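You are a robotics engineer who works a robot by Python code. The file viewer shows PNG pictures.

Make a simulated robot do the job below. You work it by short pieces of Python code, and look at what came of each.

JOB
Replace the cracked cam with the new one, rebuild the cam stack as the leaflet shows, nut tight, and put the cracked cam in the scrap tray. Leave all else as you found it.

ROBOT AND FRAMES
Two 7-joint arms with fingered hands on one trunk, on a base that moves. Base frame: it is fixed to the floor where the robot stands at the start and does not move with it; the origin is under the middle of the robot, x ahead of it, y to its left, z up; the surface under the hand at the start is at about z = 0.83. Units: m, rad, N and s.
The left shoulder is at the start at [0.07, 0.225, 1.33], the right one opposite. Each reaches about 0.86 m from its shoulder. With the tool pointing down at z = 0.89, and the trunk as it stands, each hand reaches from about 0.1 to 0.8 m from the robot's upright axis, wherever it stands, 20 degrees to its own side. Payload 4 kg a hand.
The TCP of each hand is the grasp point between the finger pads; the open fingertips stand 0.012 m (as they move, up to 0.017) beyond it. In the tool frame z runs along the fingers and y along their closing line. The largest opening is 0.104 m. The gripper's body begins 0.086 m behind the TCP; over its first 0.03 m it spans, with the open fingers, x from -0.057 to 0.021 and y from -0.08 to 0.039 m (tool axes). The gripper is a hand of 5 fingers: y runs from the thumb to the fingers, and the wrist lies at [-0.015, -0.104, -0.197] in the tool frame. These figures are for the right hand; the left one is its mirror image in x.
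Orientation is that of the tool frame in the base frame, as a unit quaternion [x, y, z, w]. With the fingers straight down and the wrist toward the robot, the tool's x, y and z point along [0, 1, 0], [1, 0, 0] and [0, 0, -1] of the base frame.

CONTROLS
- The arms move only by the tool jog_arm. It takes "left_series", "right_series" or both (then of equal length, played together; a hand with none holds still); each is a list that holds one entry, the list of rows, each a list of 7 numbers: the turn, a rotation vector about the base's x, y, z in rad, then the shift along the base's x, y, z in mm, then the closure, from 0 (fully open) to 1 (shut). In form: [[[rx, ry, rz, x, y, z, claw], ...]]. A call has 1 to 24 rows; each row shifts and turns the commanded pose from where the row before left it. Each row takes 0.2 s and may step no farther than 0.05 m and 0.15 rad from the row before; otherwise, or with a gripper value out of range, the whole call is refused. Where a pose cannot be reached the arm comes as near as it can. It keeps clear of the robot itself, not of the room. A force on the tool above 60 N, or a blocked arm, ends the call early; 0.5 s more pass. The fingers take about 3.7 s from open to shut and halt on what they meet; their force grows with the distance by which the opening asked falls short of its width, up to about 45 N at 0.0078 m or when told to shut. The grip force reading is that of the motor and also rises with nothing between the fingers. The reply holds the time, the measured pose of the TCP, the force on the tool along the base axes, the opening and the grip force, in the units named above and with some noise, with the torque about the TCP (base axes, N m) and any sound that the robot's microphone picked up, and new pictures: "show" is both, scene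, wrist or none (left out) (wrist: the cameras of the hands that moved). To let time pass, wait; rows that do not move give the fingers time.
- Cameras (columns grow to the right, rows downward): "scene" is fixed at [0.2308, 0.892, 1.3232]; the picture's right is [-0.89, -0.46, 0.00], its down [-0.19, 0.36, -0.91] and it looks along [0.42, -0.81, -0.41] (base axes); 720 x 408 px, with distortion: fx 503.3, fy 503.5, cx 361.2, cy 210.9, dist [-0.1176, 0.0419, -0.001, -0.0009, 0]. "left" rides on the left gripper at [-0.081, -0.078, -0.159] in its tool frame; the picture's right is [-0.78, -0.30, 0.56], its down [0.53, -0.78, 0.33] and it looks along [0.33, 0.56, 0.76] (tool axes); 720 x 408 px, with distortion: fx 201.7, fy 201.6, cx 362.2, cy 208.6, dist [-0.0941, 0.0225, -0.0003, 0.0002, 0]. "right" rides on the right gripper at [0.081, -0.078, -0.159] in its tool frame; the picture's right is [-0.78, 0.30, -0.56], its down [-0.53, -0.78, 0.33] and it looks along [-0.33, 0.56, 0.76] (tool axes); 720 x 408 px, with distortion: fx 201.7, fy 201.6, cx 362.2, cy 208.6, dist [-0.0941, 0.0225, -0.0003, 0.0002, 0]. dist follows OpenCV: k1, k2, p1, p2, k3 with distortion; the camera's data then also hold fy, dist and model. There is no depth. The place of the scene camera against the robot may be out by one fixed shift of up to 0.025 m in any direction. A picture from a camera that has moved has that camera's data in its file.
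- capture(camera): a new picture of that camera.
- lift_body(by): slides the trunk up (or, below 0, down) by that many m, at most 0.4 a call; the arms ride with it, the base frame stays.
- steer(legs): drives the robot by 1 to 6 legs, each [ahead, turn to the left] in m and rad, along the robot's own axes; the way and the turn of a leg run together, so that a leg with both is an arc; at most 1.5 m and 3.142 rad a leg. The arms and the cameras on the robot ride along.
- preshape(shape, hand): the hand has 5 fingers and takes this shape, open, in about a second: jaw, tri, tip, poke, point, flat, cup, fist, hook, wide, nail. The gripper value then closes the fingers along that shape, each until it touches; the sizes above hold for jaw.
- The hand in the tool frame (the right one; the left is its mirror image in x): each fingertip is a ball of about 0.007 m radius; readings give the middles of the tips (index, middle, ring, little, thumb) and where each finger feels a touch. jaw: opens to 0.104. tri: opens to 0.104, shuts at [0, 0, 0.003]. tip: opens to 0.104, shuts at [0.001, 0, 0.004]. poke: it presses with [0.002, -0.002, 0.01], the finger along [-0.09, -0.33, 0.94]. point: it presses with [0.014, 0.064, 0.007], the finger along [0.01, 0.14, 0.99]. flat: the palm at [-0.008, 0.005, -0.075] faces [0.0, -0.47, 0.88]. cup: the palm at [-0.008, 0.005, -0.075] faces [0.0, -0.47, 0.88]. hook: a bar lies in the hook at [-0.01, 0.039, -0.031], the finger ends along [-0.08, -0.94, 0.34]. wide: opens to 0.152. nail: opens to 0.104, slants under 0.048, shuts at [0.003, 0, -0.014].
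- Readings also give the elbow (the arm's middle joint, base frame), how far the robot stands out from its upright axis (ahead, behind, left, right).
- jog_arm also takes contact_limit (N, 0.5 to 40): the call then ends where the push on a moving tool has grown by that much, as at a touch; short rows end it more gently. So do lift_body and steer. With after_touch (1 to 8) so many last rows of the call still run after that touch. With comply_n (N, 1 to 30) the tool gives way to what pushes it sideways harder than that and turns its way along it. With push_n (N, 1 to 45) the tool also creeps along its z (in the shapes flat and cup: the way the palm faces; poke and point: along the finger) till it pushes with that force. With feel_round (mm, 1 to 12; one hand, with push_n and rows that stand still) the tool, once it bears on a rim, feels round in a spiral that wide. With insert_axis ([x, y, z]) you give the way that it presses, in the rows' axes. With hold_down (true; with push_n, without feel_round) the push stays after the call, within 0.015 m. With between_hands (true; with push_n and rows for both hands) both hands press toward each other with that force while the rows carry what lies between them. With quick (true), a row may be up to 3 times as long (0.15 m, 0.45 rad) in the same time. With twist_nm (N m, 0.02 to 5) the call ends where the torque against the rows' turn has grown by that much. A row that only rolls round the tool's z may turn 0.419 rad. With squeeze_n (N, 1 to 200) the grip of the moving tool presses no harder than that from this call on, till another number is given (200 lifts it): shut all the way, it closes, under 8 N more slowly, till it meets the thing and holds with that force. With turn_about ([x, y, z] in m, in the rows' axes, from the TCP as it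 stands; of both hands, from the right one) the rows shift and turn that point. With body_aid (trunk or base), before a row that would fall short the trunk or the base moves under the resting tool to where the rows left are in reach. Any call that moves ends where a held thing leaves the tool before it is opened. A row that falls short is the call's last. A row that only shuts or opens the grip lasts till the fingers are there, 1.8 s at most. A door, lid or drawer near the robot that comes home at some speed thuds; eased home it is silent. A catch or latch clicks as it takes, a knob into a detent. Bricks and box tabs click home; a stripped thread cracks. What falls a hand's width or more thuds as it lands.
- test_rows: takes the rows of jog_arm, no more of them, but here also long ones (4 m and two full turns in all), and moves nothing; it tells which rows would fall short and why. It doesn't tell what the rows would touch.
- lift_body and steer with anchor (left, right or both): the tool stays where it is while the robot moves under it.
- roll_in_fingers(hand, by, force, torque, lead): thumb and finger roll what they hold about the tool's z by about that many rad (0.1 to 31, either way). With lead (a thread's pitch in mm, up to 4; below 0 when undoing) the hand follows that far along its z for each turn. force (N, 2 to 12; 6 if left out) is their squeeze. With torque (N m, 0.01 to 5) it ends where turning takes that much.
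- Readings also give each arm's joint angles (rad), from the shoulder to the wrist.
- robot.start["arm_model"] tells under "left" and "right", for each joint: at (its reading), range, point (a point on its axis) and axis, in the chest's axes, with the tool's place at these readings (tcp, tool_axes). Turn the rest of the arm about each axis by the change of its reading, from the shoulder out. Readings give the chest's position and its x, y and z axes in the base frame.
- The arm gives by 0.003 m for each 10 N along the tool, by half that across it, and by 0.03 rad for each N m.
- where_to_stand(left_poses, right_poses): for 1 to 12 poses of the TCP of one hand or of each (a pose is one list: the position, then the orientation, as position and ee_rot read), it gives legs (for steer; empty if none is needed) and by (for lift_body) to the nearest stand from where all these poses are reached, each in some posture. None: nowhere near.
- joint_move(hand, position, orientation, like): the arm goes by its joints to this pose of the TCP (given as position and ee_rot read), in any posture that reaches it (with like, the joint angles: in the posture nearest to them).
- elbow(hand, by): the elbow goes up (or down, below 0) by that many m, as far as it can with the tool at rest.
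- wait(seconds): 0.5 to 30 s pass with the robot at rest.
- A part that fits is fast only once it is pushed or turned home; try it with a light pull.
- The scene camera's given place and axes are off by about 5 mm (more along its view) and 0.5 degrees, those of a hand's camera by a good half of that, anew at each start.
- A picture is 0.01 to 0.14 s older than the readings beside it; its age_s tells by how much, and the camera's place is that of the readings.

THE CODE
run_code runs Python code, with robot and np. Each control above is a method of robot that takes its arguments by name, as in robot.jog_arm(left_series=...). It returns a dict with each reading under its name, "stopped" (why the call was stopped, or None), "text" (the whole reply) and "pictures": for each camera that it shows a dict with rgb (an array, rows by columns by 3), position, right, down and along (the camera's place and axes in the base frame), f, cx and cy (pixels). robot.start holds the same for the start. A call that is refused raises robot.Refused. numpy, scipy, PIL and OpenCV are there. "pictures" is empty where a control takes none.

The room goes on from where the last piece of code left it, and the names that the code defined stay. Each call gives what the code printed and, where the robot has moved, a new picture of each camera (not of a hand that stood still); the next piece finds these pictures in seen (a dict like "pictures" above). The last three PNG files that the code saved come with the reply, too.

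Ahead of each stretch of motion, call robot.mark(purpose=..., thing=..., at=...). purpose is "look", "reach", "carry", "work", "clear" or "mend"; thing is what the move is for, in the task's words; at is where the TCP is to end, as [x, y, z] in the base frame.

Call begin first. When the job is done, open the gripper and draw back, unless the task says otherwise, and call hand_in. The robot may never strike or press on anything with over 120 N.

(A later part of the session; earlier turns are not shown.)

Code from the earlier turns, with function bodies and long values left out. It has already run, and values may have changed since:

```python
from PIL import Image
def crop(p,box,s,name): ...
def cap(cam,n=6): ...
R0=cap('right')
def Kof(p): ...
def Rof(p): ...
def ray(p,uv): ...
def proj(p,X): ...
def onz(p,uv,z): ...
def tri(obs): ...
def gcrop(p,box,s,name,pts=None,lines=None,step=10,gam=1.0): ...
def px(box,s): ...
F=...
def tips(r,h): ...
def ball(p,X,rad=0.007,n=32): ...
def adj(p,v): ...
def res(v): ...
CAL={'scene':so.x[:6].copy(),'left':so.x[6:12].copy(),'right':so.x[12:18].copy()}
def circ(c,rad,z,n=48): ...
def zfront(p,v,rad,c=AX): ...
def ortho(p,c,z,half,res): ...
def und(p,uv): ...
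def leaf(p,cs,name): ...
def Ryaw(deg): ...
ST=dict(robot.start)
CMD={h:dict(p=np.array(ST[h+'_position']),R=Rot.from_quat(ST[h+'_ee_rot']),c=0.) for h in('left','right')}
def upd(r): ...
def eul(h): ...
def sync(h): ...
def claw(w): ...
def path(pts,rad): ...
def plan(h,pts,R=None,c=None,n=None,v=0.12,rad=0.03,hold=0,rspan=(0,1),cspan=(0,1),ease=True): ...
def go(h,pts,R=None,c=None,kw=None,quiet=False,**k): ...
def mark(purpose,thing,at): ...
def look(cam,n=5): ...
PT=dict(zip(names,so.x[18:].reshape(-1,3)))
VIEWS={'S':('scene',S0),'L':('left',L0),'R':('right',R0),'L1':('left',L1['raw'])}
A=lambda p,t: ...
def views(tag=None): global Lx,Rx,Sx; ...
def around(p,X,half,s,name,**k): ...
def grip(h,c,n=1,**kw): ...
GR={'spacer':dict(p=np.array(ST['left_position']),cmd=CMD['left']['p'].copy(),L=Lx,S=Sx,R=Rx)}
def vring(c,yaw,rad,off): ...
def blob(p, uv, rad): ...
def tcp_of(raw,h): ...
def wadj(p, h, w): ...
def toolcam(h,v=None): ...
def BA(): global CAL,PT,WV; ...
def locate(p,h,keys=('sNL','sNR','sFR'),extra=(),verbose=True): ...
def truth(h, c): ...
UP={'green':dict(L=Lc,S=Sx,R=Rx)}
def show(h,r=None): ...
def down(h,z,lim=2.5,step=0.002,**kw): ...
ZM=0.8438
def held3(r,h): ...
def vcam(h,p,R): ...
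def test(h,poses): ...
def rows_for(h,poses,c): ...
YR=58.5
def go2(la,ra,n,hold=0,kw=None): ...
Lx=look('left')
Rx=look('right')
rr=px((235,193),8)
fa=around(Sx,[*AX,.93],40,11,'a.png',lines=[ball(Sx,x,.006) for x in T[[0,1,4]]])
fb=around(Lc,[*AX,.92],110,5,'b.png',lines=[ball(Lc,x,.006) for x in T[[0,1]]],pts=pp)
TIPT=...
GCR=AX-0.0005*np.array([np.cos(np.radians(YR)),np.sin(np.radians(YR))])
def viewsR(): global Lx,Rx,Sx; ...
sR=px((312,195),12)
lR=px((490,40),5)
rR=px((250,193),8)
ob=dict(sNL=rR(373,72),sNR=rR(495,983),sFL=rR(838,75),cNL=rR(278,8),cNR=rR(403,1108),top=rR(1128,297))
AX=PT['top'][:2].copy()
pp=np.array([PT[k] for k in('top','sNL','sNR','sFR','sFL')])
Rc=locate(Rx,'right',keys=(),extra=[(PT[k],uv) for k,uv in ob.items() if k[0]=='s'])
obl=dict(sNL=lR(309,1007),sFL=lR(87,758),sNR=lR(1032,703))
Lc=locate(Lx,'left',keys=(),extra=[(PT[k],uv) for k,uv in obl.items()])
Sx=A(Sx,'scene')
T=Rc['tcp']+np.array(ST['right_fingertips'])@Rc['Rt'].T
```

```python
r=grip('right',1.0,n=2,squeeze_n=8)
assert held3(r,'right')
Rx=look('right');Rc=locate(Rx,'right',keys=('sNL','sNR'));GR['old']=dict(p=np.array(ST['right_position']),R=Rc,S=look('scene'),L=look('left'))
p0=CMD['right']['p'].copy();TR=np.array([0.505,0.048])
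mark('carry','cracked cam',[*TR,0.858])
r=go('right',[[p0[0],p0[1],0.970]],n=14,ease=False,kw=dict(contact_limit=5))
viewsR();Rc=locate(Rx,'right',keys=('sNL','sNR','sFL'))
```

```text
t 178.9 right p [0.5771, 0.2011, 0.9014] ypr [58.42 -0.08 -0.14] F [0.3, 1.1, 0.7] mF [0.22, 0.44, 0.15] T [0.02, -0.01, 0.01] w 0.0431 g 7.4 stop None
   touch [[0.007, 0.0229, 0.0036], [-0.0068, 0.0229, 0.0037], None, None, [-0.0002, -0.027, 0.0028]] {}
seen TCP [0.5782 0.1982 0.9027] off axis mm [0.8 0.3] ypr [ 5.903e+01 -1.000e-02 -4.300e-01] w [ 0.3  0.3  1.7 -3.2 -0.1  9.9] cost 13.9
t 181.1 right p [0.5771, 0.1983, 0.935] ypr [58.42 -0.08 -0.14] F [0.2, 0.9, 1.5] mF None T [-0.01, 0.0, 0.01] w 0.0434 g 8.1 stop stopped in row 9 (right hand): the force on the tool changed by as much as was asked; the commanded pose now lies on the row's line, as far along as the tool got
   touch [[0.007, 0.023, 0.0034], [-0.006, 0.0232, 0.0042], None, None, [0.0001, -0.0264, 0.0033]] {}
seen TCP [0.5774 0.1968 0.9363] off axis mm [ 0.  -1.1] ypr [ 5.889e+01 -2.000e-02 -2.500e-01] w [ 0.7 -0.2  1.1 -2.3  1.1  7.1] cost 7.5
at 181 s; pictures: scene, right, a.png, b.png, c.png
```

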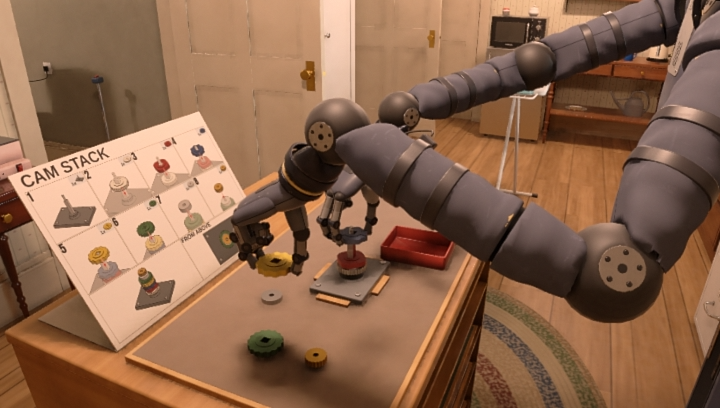

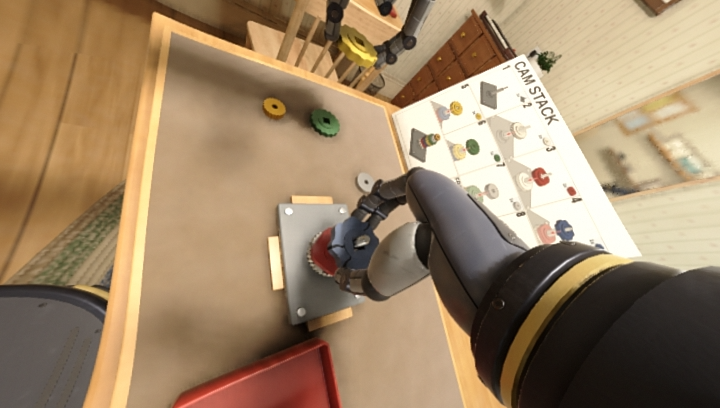

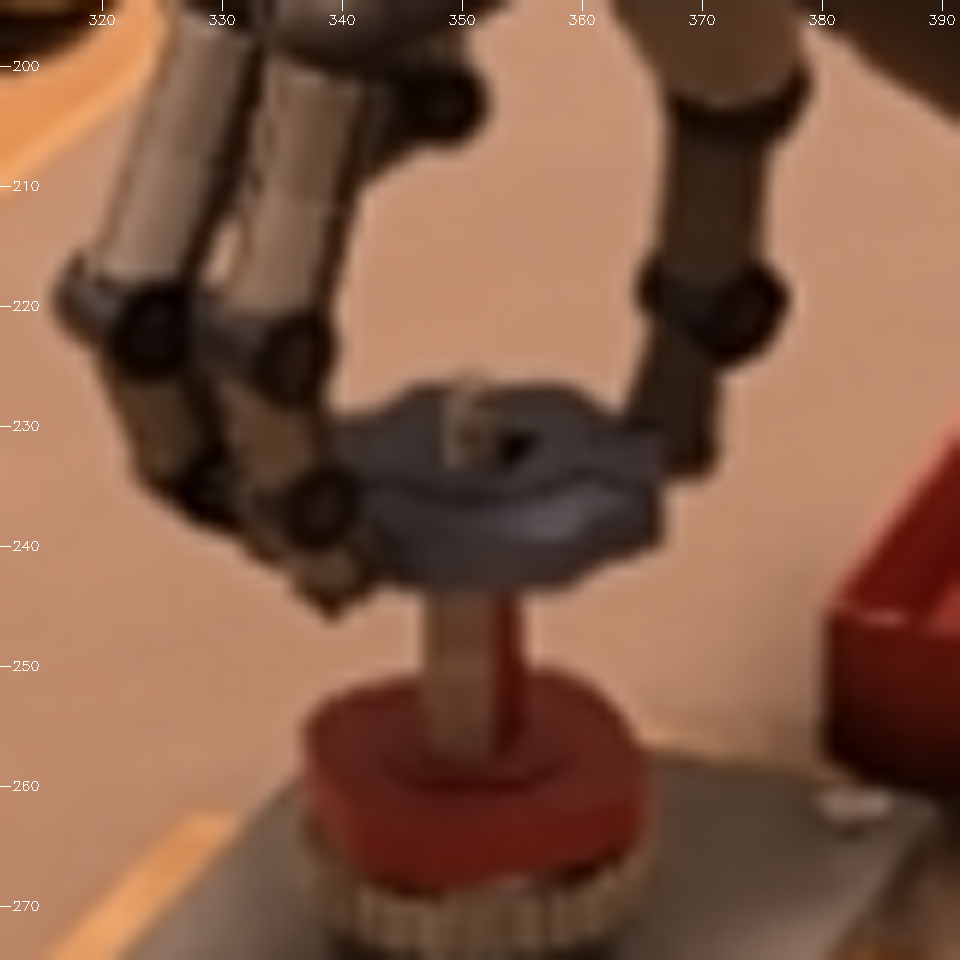

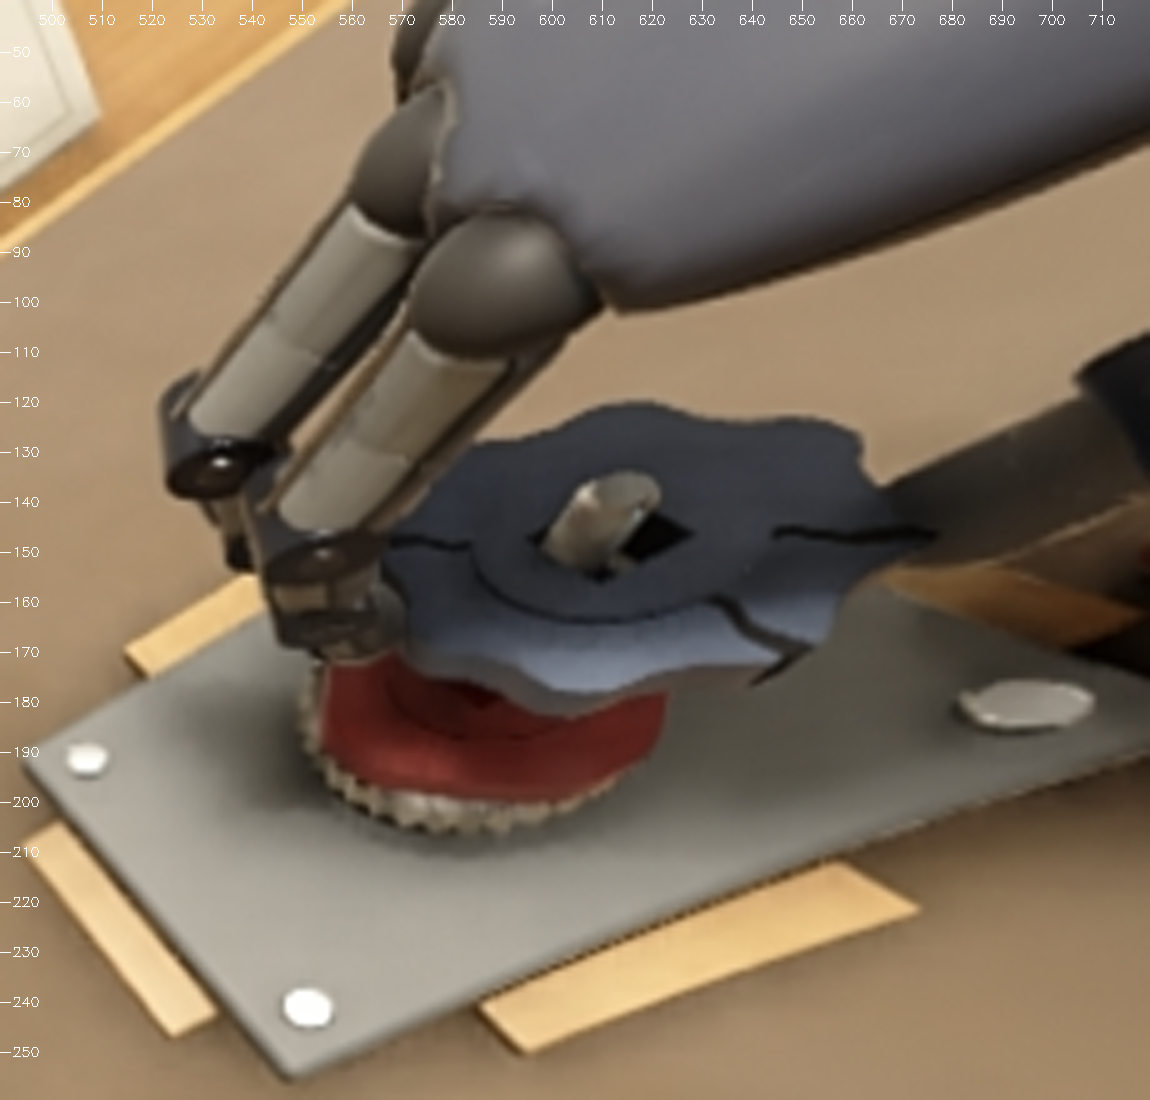

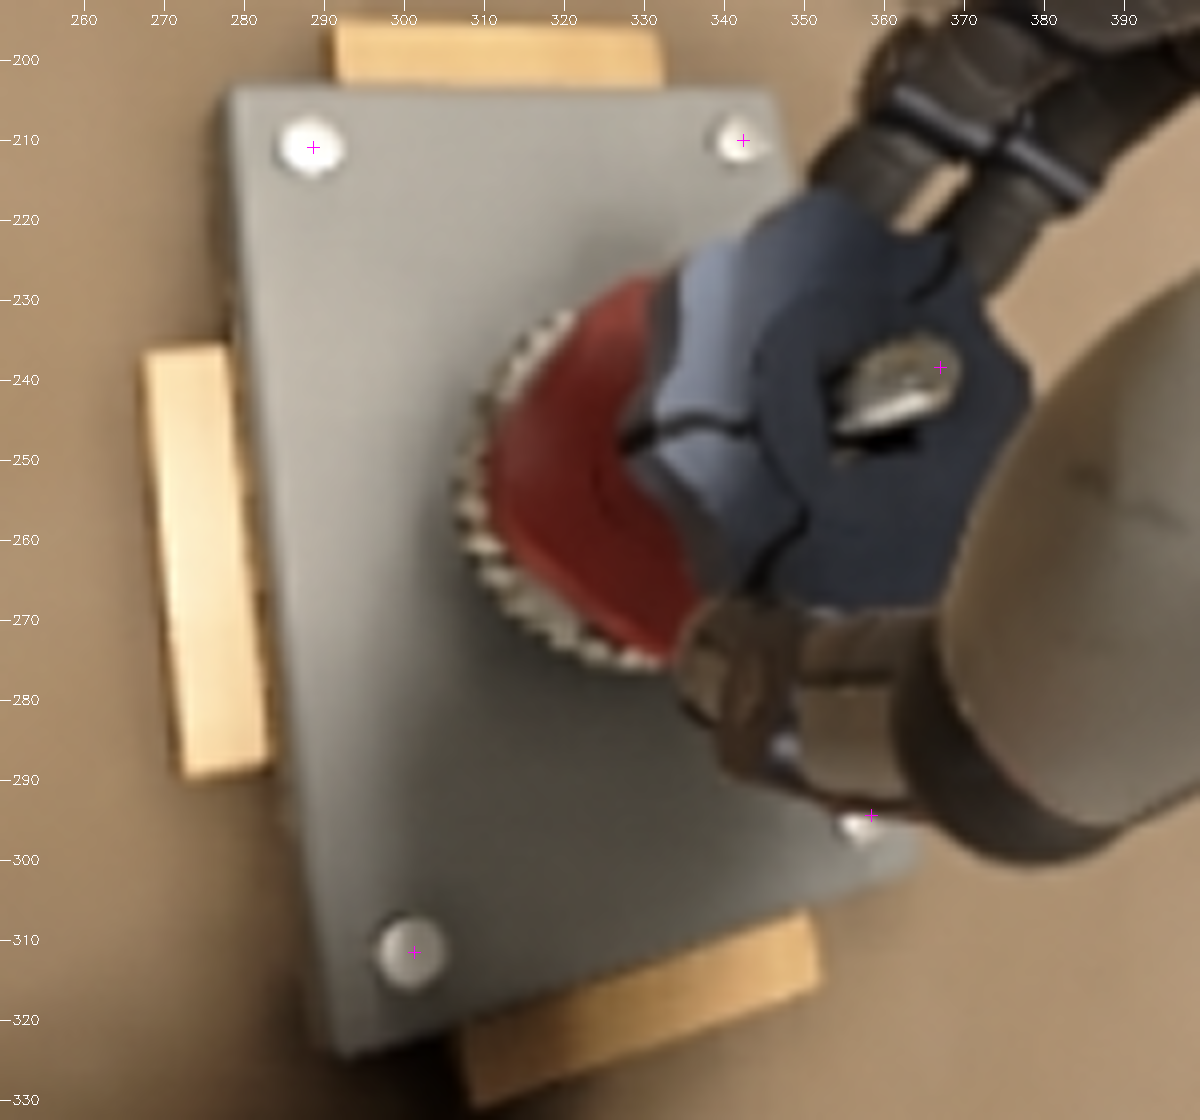

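```python
MID=dict(R=Rc,S=Sx,L=Lx)
CMD['right']['p']=np.array([*GCR,0.9355]);CMD['right']['R']=Ryaw(YR)
r=go('right',[[GCR[0]+.0003,GCR[1]+.0008,0.970]],n=7,ease=False,kw=dict(contact_limit=6))
viewsR();Rc=locate(Rx,'right',keys=('sNL','sNR','sFL'))
```

```text
t 183.0 right p [0.5781, 0.1988, 0.9692] ypr [58.42 -0.08 -0.14] F [0.0, 0.3, -0.1] mF None T [0.03, 0.0, -0.02] w 0.0434 g 8.1 stop None
   touch [[0.0069, 0.0231, 0.0035], [-0.007, 0.0234, 0.0035], None, None, [-0.0009, -0.027, 0.0027]] {}
seen TCP [0.5777 0.1973 0.969 ] off axis mm [ 0.3 -0.6] ypr [ 5.883e+01  4.000e-02 -2.700e-01] w [ 0.9 -0.4  0.8 -1.8  0.2  5.5] cost 5.6
at 183 s; pictures: scene, right, a.png, b.png, c.png
```

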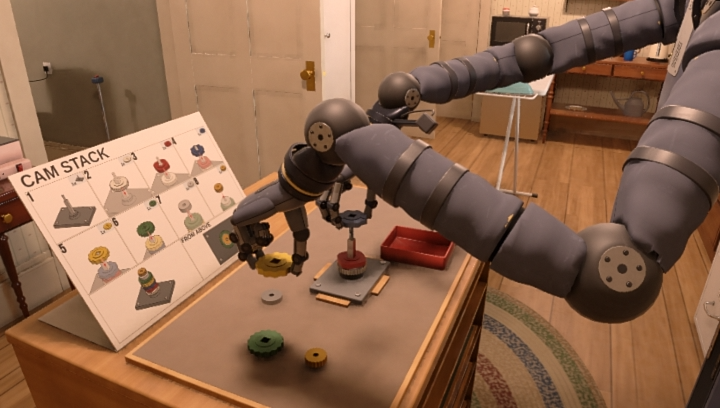

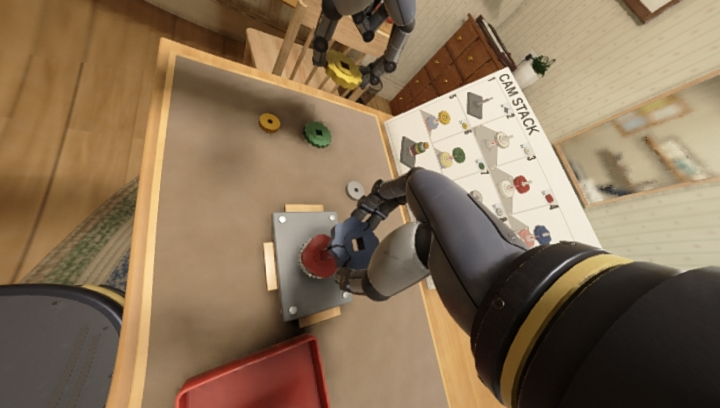

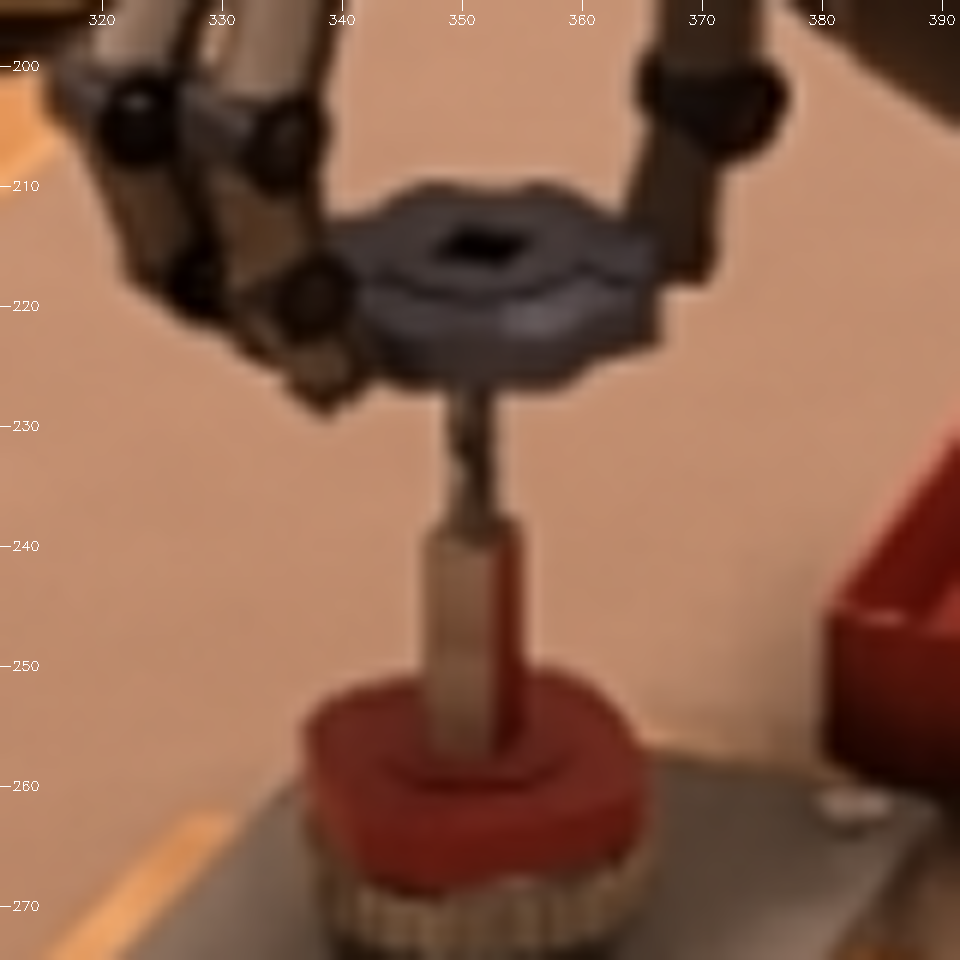

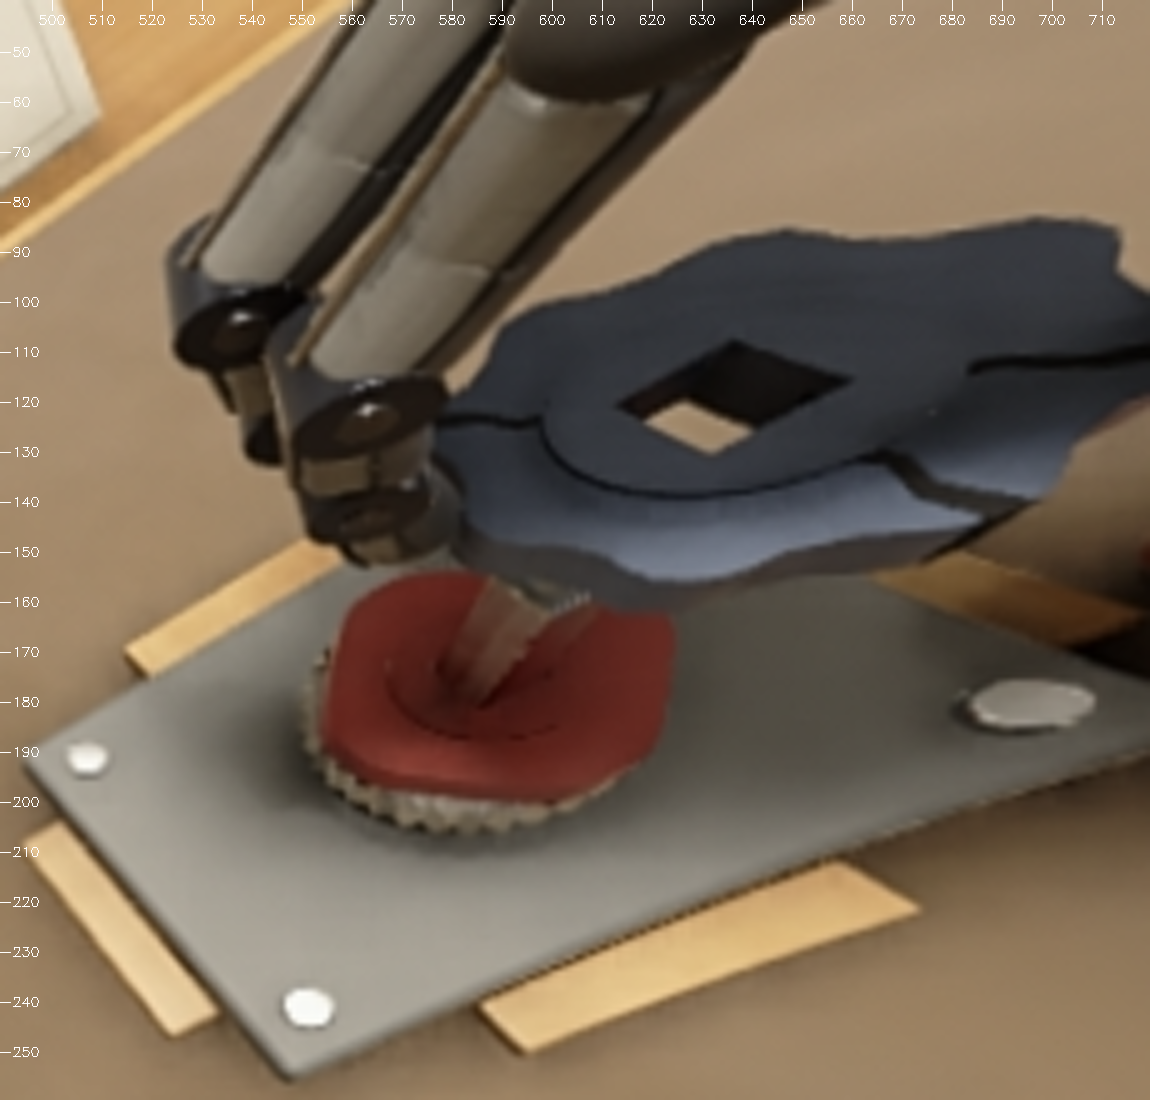

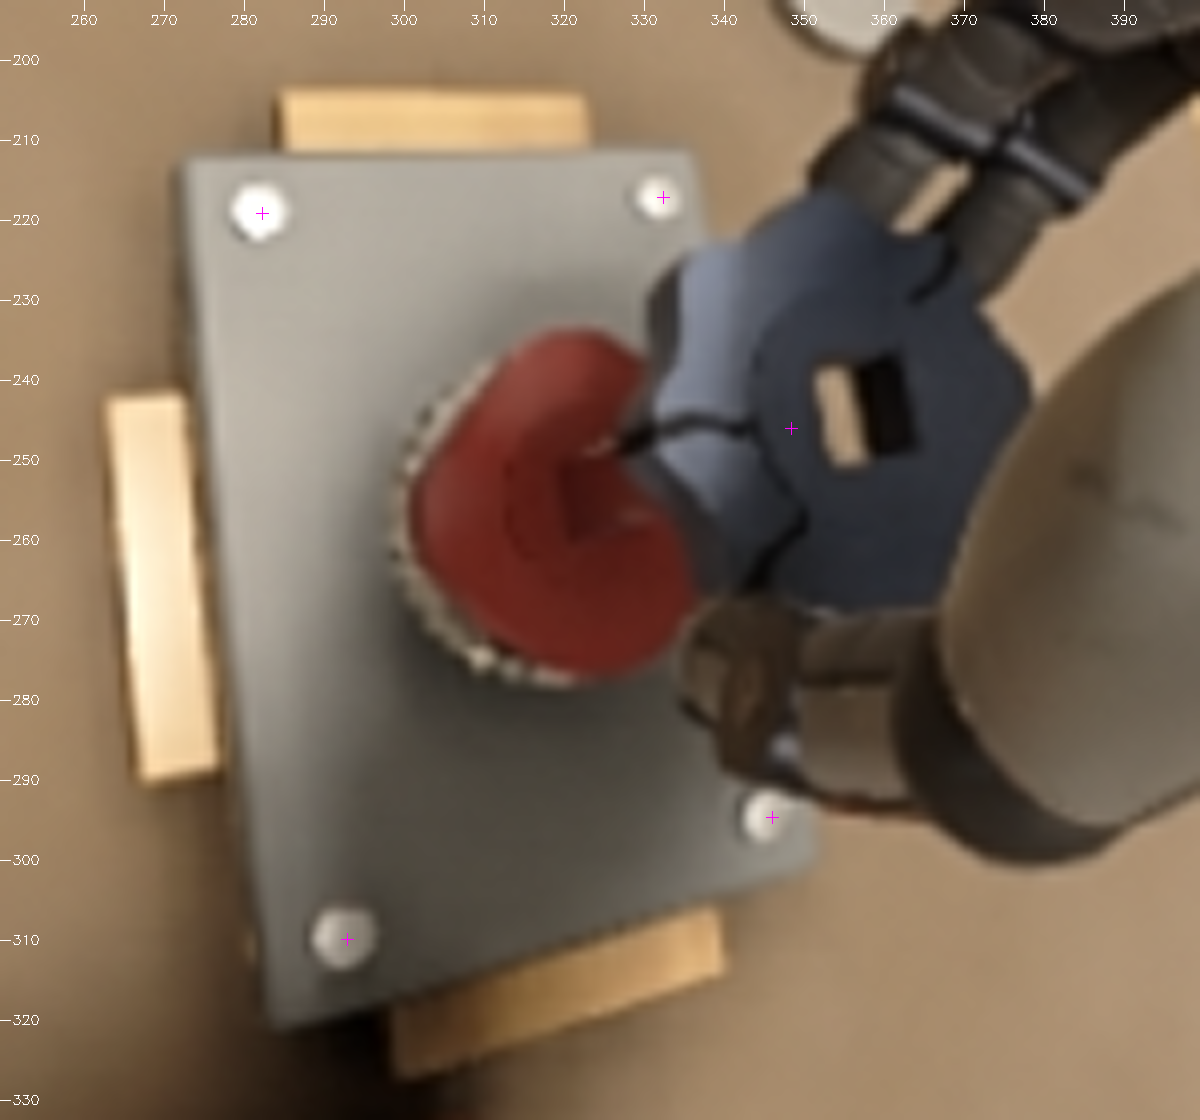

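```python
UP['old']=dict(R=Rc,S=Sx,L=Lx)
TR=np.array([0.505,0.056]);p0=CMD['right']['p'].copy()
mark('carry','cracked cam',[*TR,0.857])
r=go('right',[[p0[0],p0[1],0.992],[*TR,0.97],[*TR,0.868]],Ryaw(4.5),rad=[0.02,0.07],n=16,rspan=(.06,.8))
if not r['stopped']: r=down('right',0.85)
Sx=look('scene');Rx=look('right')
fa=around(Sx,ST['right_position'],45,10,'a.png');fb=around(Rx,ST['right_position'],75,6,'b.png')
```

```text
t 186.6 right p [0.5039, 0.0567, 0.867] ypr [4.78 0.01 0.16] F [-0.1, 1.8, -0.3] mF None T [-0.03, 0.02, 0.04] w 0.0432 g 7.8 stop None
   touch [[0.0075, 0.0222, 0.0042], [-0.0065, 0.0228, 0.0043], None, None, [0.0, -0.0271, 0.0029]] {}
t 188.5 right p [0.5045, 0.0584, 0.8576] ypr [ 4.78 -0.08  0.08] F [-0.8, 0.3, 0.8] mF None T [0.02, -0.01, -0.01] w 0.0436 g 7.9 stop stopped in row 7 (right hand): the force on the tool changed by as much as was asked; the commanded pose now lies on the row's line, as far along as the tool got
   touch [[0.0072, 0.0237, 0.0051], [-0.0078, 0.0232, 0.0051], None, None, [-0.0006, -0.0272, 0.0027]] {}
at 189 s; pictures: scene, right, a.png, b.png
```

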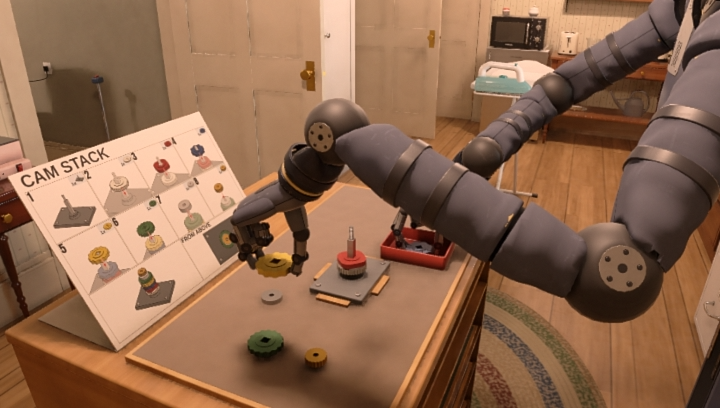

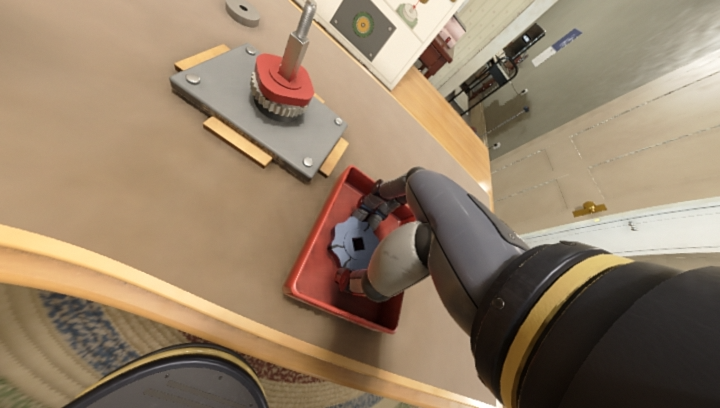

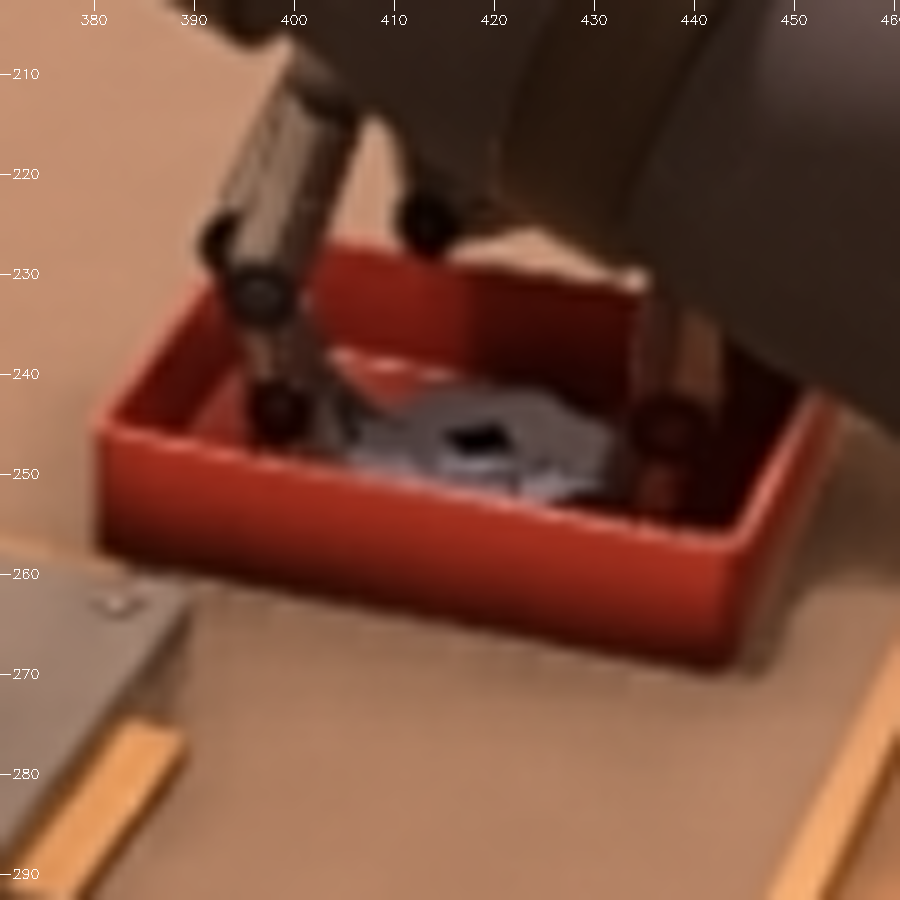

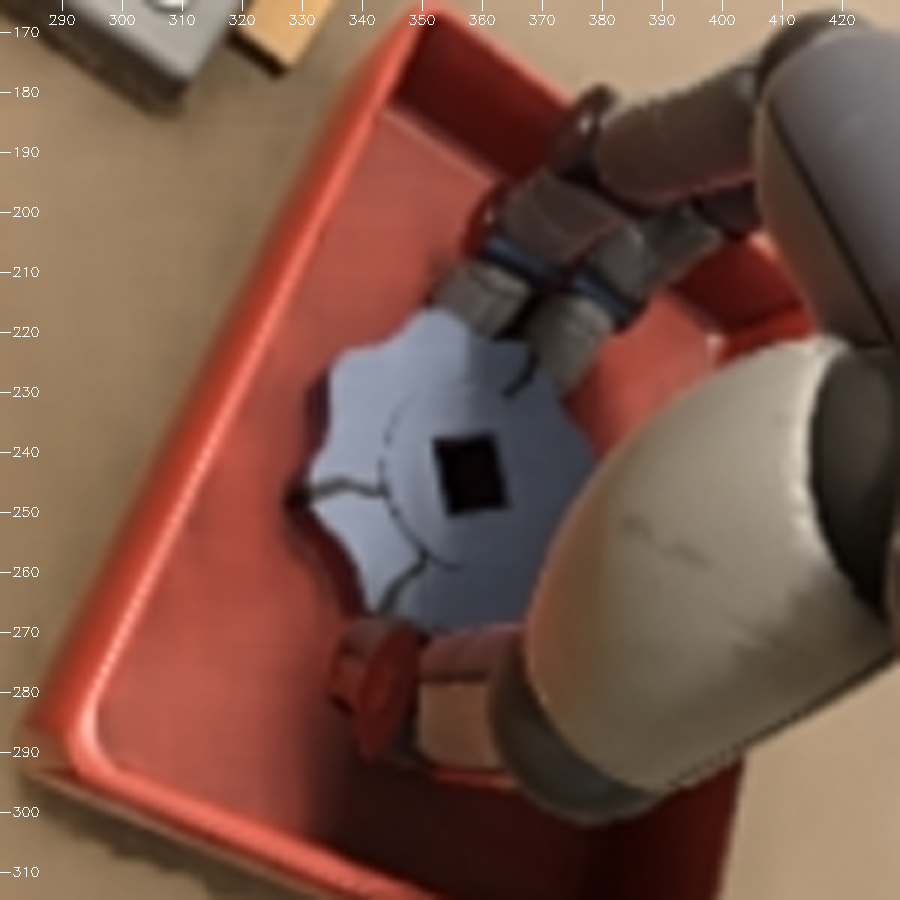

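```python
RT=Rx
NEW=onz(adj(wadj(R0,'right',WV['R']),CAL['right']),F['new']['R'],ZM+.012)[:2];print(NEW)
mark('clear','cracked cam',CMD['right']['p'])
r=grip('right',claw(0.061))
p0=CMD['right']['p'].copy();YN=-4
mark('reach','new cam',[*NEW,0.855])
r=go('right',[[p0[0],p0[1],0.935],[*NEW,0.93],[*NEW,0.874]],Ryaw(YN),claw(.066),rad=[0.045,0.04],n=14,hold=2,rspan=(.2,.9),cspan=(.4,.8))
Sx=look('scene');Rx=look('right')
fb=around(Rx,[*NEW,.856],50,10,'b.png',pts=[[*NEW,ZM+.012]])
Image.fromarray(ortho(Rx,NEW,ZM+.012,.05,.0001)).save('a.png')
gcrop(RT,(215,0,355,130),8,'c.png',pts=pp)
```

```text
[ 0.5317684  -0.19412805]
t 190.0 right p [0.5046, 0.0582, 0.8575] ypr [ 4.78 -0.08  0.08] F [-1.3, -0.2, 0.9] mF [0.04, 0.1, 0.38] T [-0.01, -0.01, -0.01] w 0.0617 g 0.0 stop None
   touch [None, [-0.0124, 0.0375, 0.0124], None, None, None] {}
t 193.4 right p [0.5318, -0.1958, 0.8741] ypr [-3.97 -0.07 -0.25] F [-0.8, 0.4, 0.4] mF [0.5, 0.05, -0.11] T [0.02, 0.02, 0.04] w 0.0651 g 0.1 stop None
   touch None {}
at 193 s; pictures: scene, right, b.png, a.png, c.png
```

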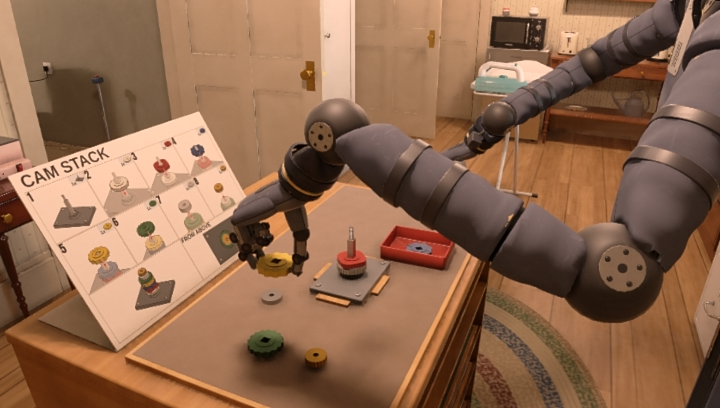

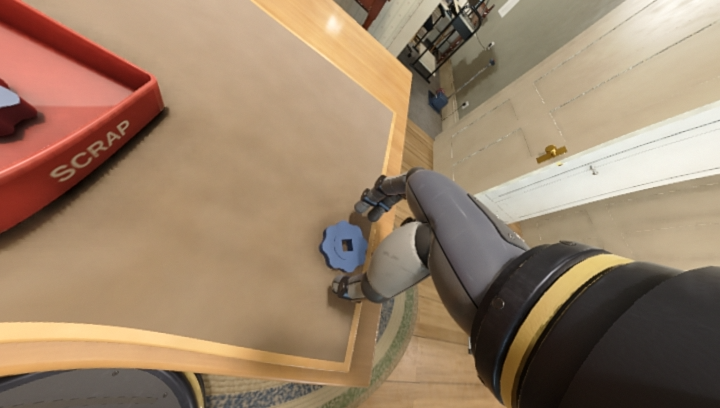

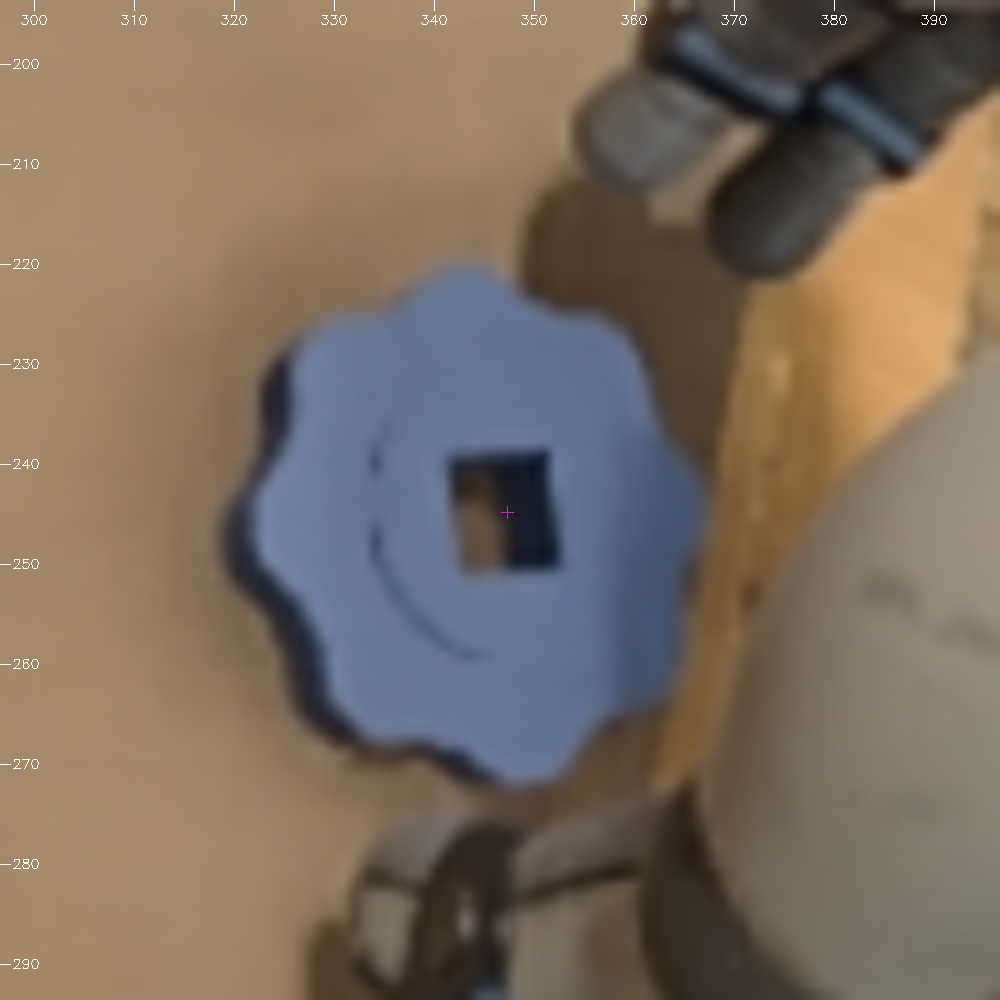

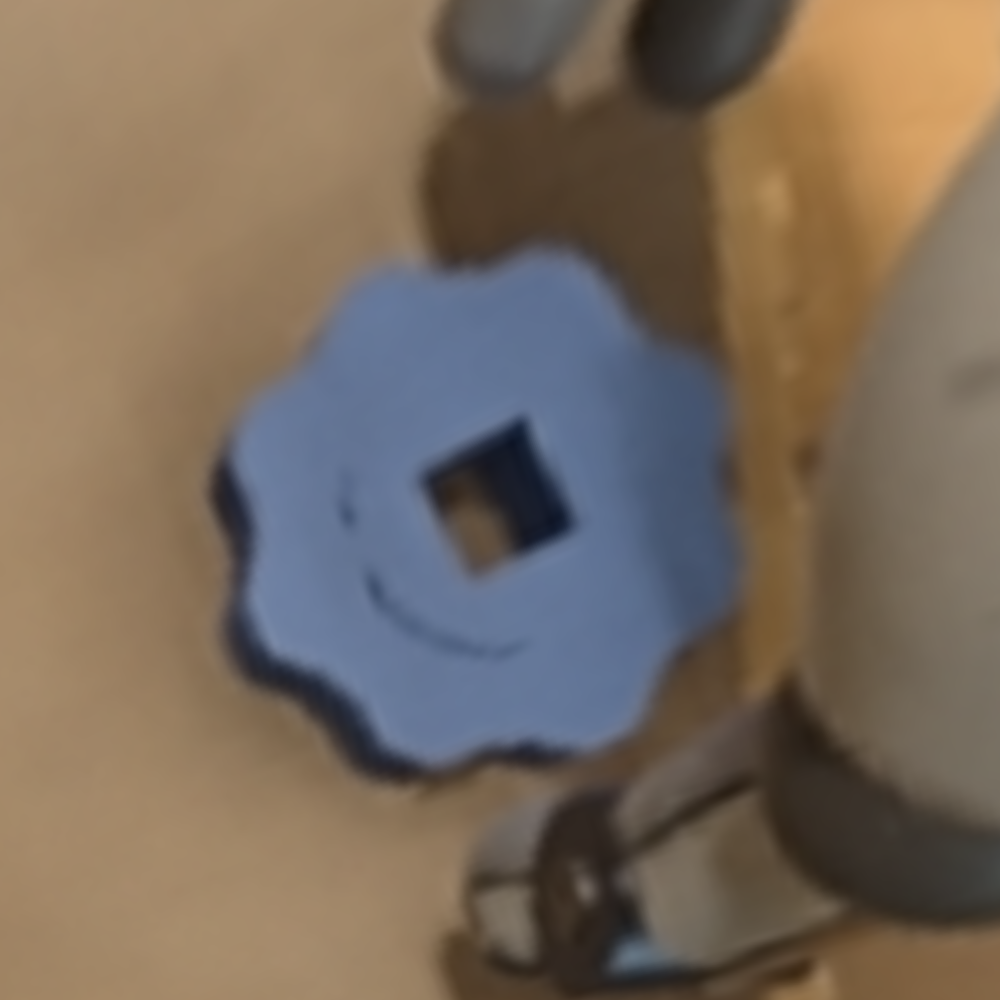

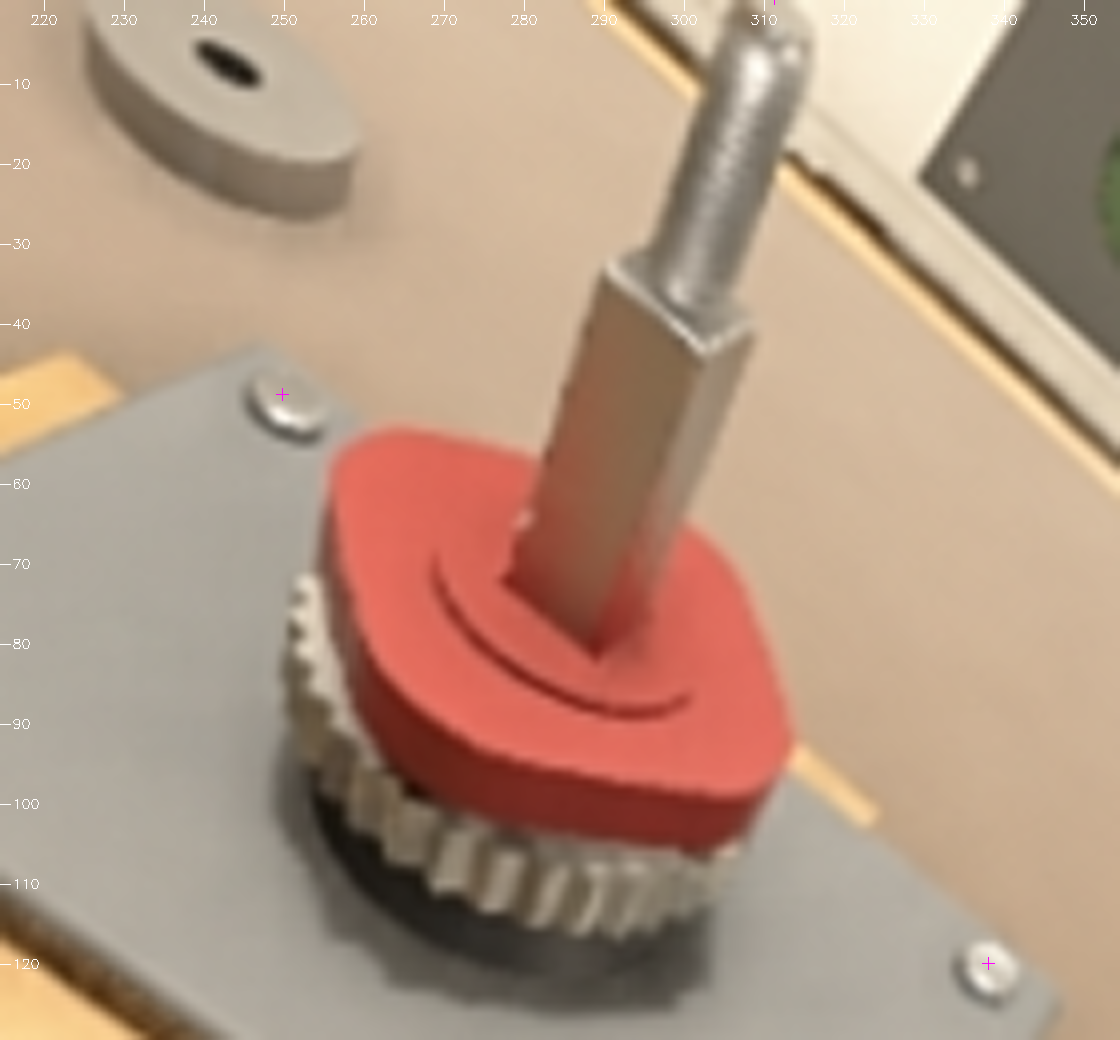

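```python
t,_=tcp_of(Rx['raw'],'right');print(t,CMD['right']['p'])
d=np.r_[NEW+[.0003,0]-t[:2],0];print(d)
e=CMD['right']['p']+d;e[2]=0.8555
r=go('right',[e],c=claw(.061),n=6,ease=False,kw=dict(contact_limit=3))
Rx=look('right');fb=around(Rx,[*NEW,.856],50,9,'a.png')
print(onz(toolcam('right'),(358.2,243.8),-.003))
```

```text
[ 0.53049268 -0.19523918  0.87289421] [ 0.5317684  -0.19412805  0.874     ]
[0.00157573 0.00111112 0.        ]
t 195.1 right p [0.5325, -0.1933, 0.8558] ypr [-3.97  0.01 -0.32] F [0.3, 0.3, -0.1] mF None T [0.02, 0.0, 0.02] w 0.0614 g 0.0 stop None
   touch None {}
[-0.00013964 -0.0014202  -0.003     ]
at 195 s; pictures: scene, right, a.png
```

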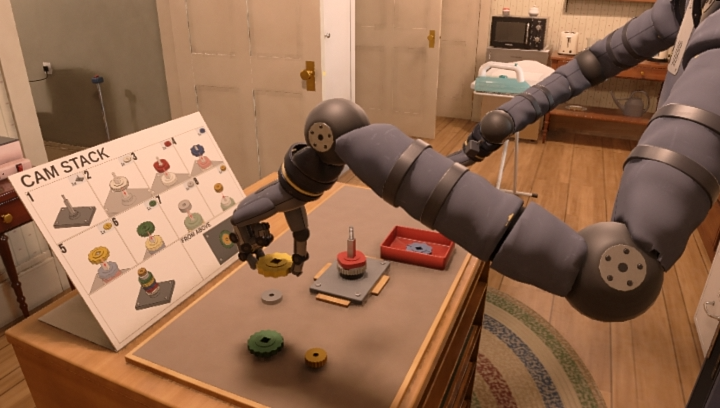

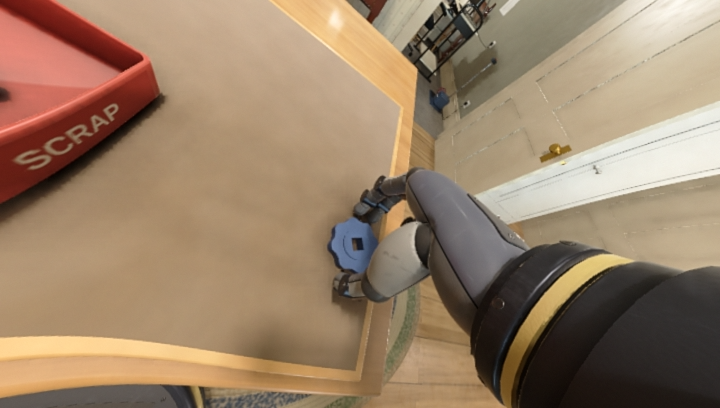

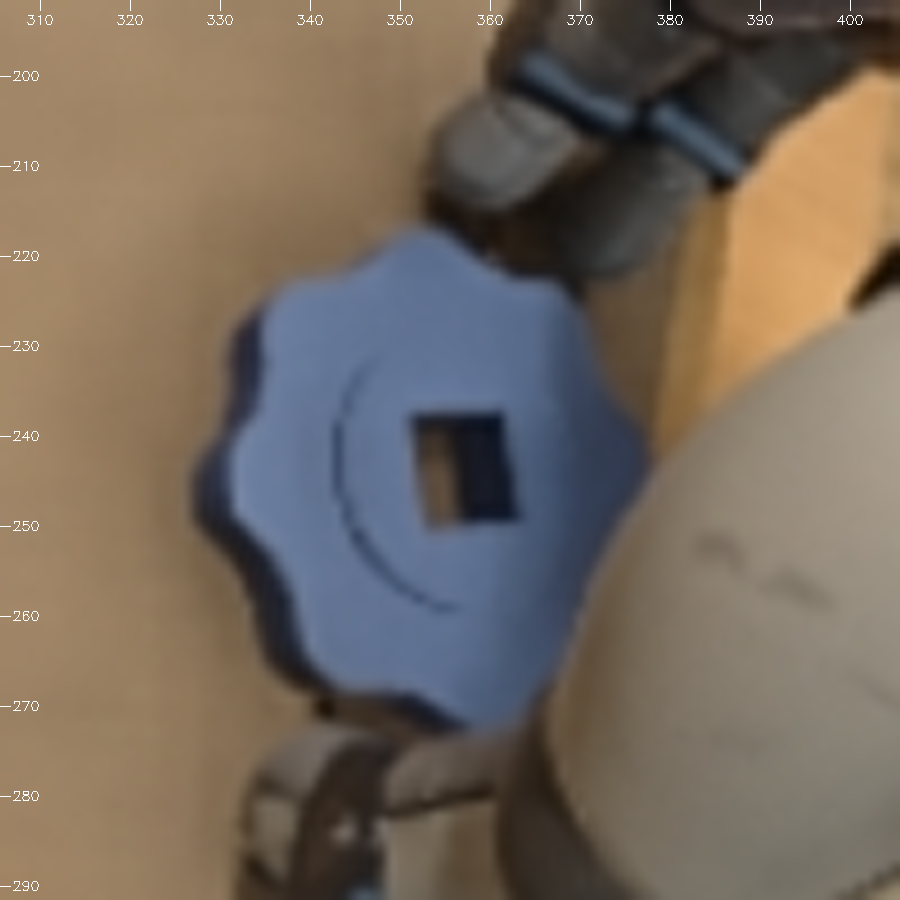

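```python
r=upd(robot.jog_arm(right_series=[[[0,0,0,0,0,-0.8,claw(.056)],[0,0,0,0,0,0,1.],[0,0,0,0,0,0,1.]]],squeeze_n=9));CMD['right']['p'][2]-=.0008;CMD['right']['c']=1.;show('right',r);print(r['right_fingertips'])
Rx=look('right');fb=around(Rx,[*NEW,.856],50,9,'a.png')
```

```text
t 197.0 right p [0.5346, -0.1943, 0.8549] ypr [-3.97  0.01 -0.32] F [0.1, 0.3, 0.4] mF [-0.46, 0.03, -0.01] T [-0.01, -0.02, 0.01] w 0.0461 g 9.3 stop None
   touch [[0.007, 0.0257, 0.0032], [-0.007, 0.0261, 0.0035], None, None, [0.0005, -0.0248, 0.0028]] {}
[[0.0082, 0.0296, 0.004], [-0.009, 0.0306, 0.0032], [-0.0252, -0.007, -0.0619], [-0.0358, -0.0075, -0.0686], [-0.0006, -0.03, 0.0023]]
at 197 s; pictures: scene, right, a.png
```

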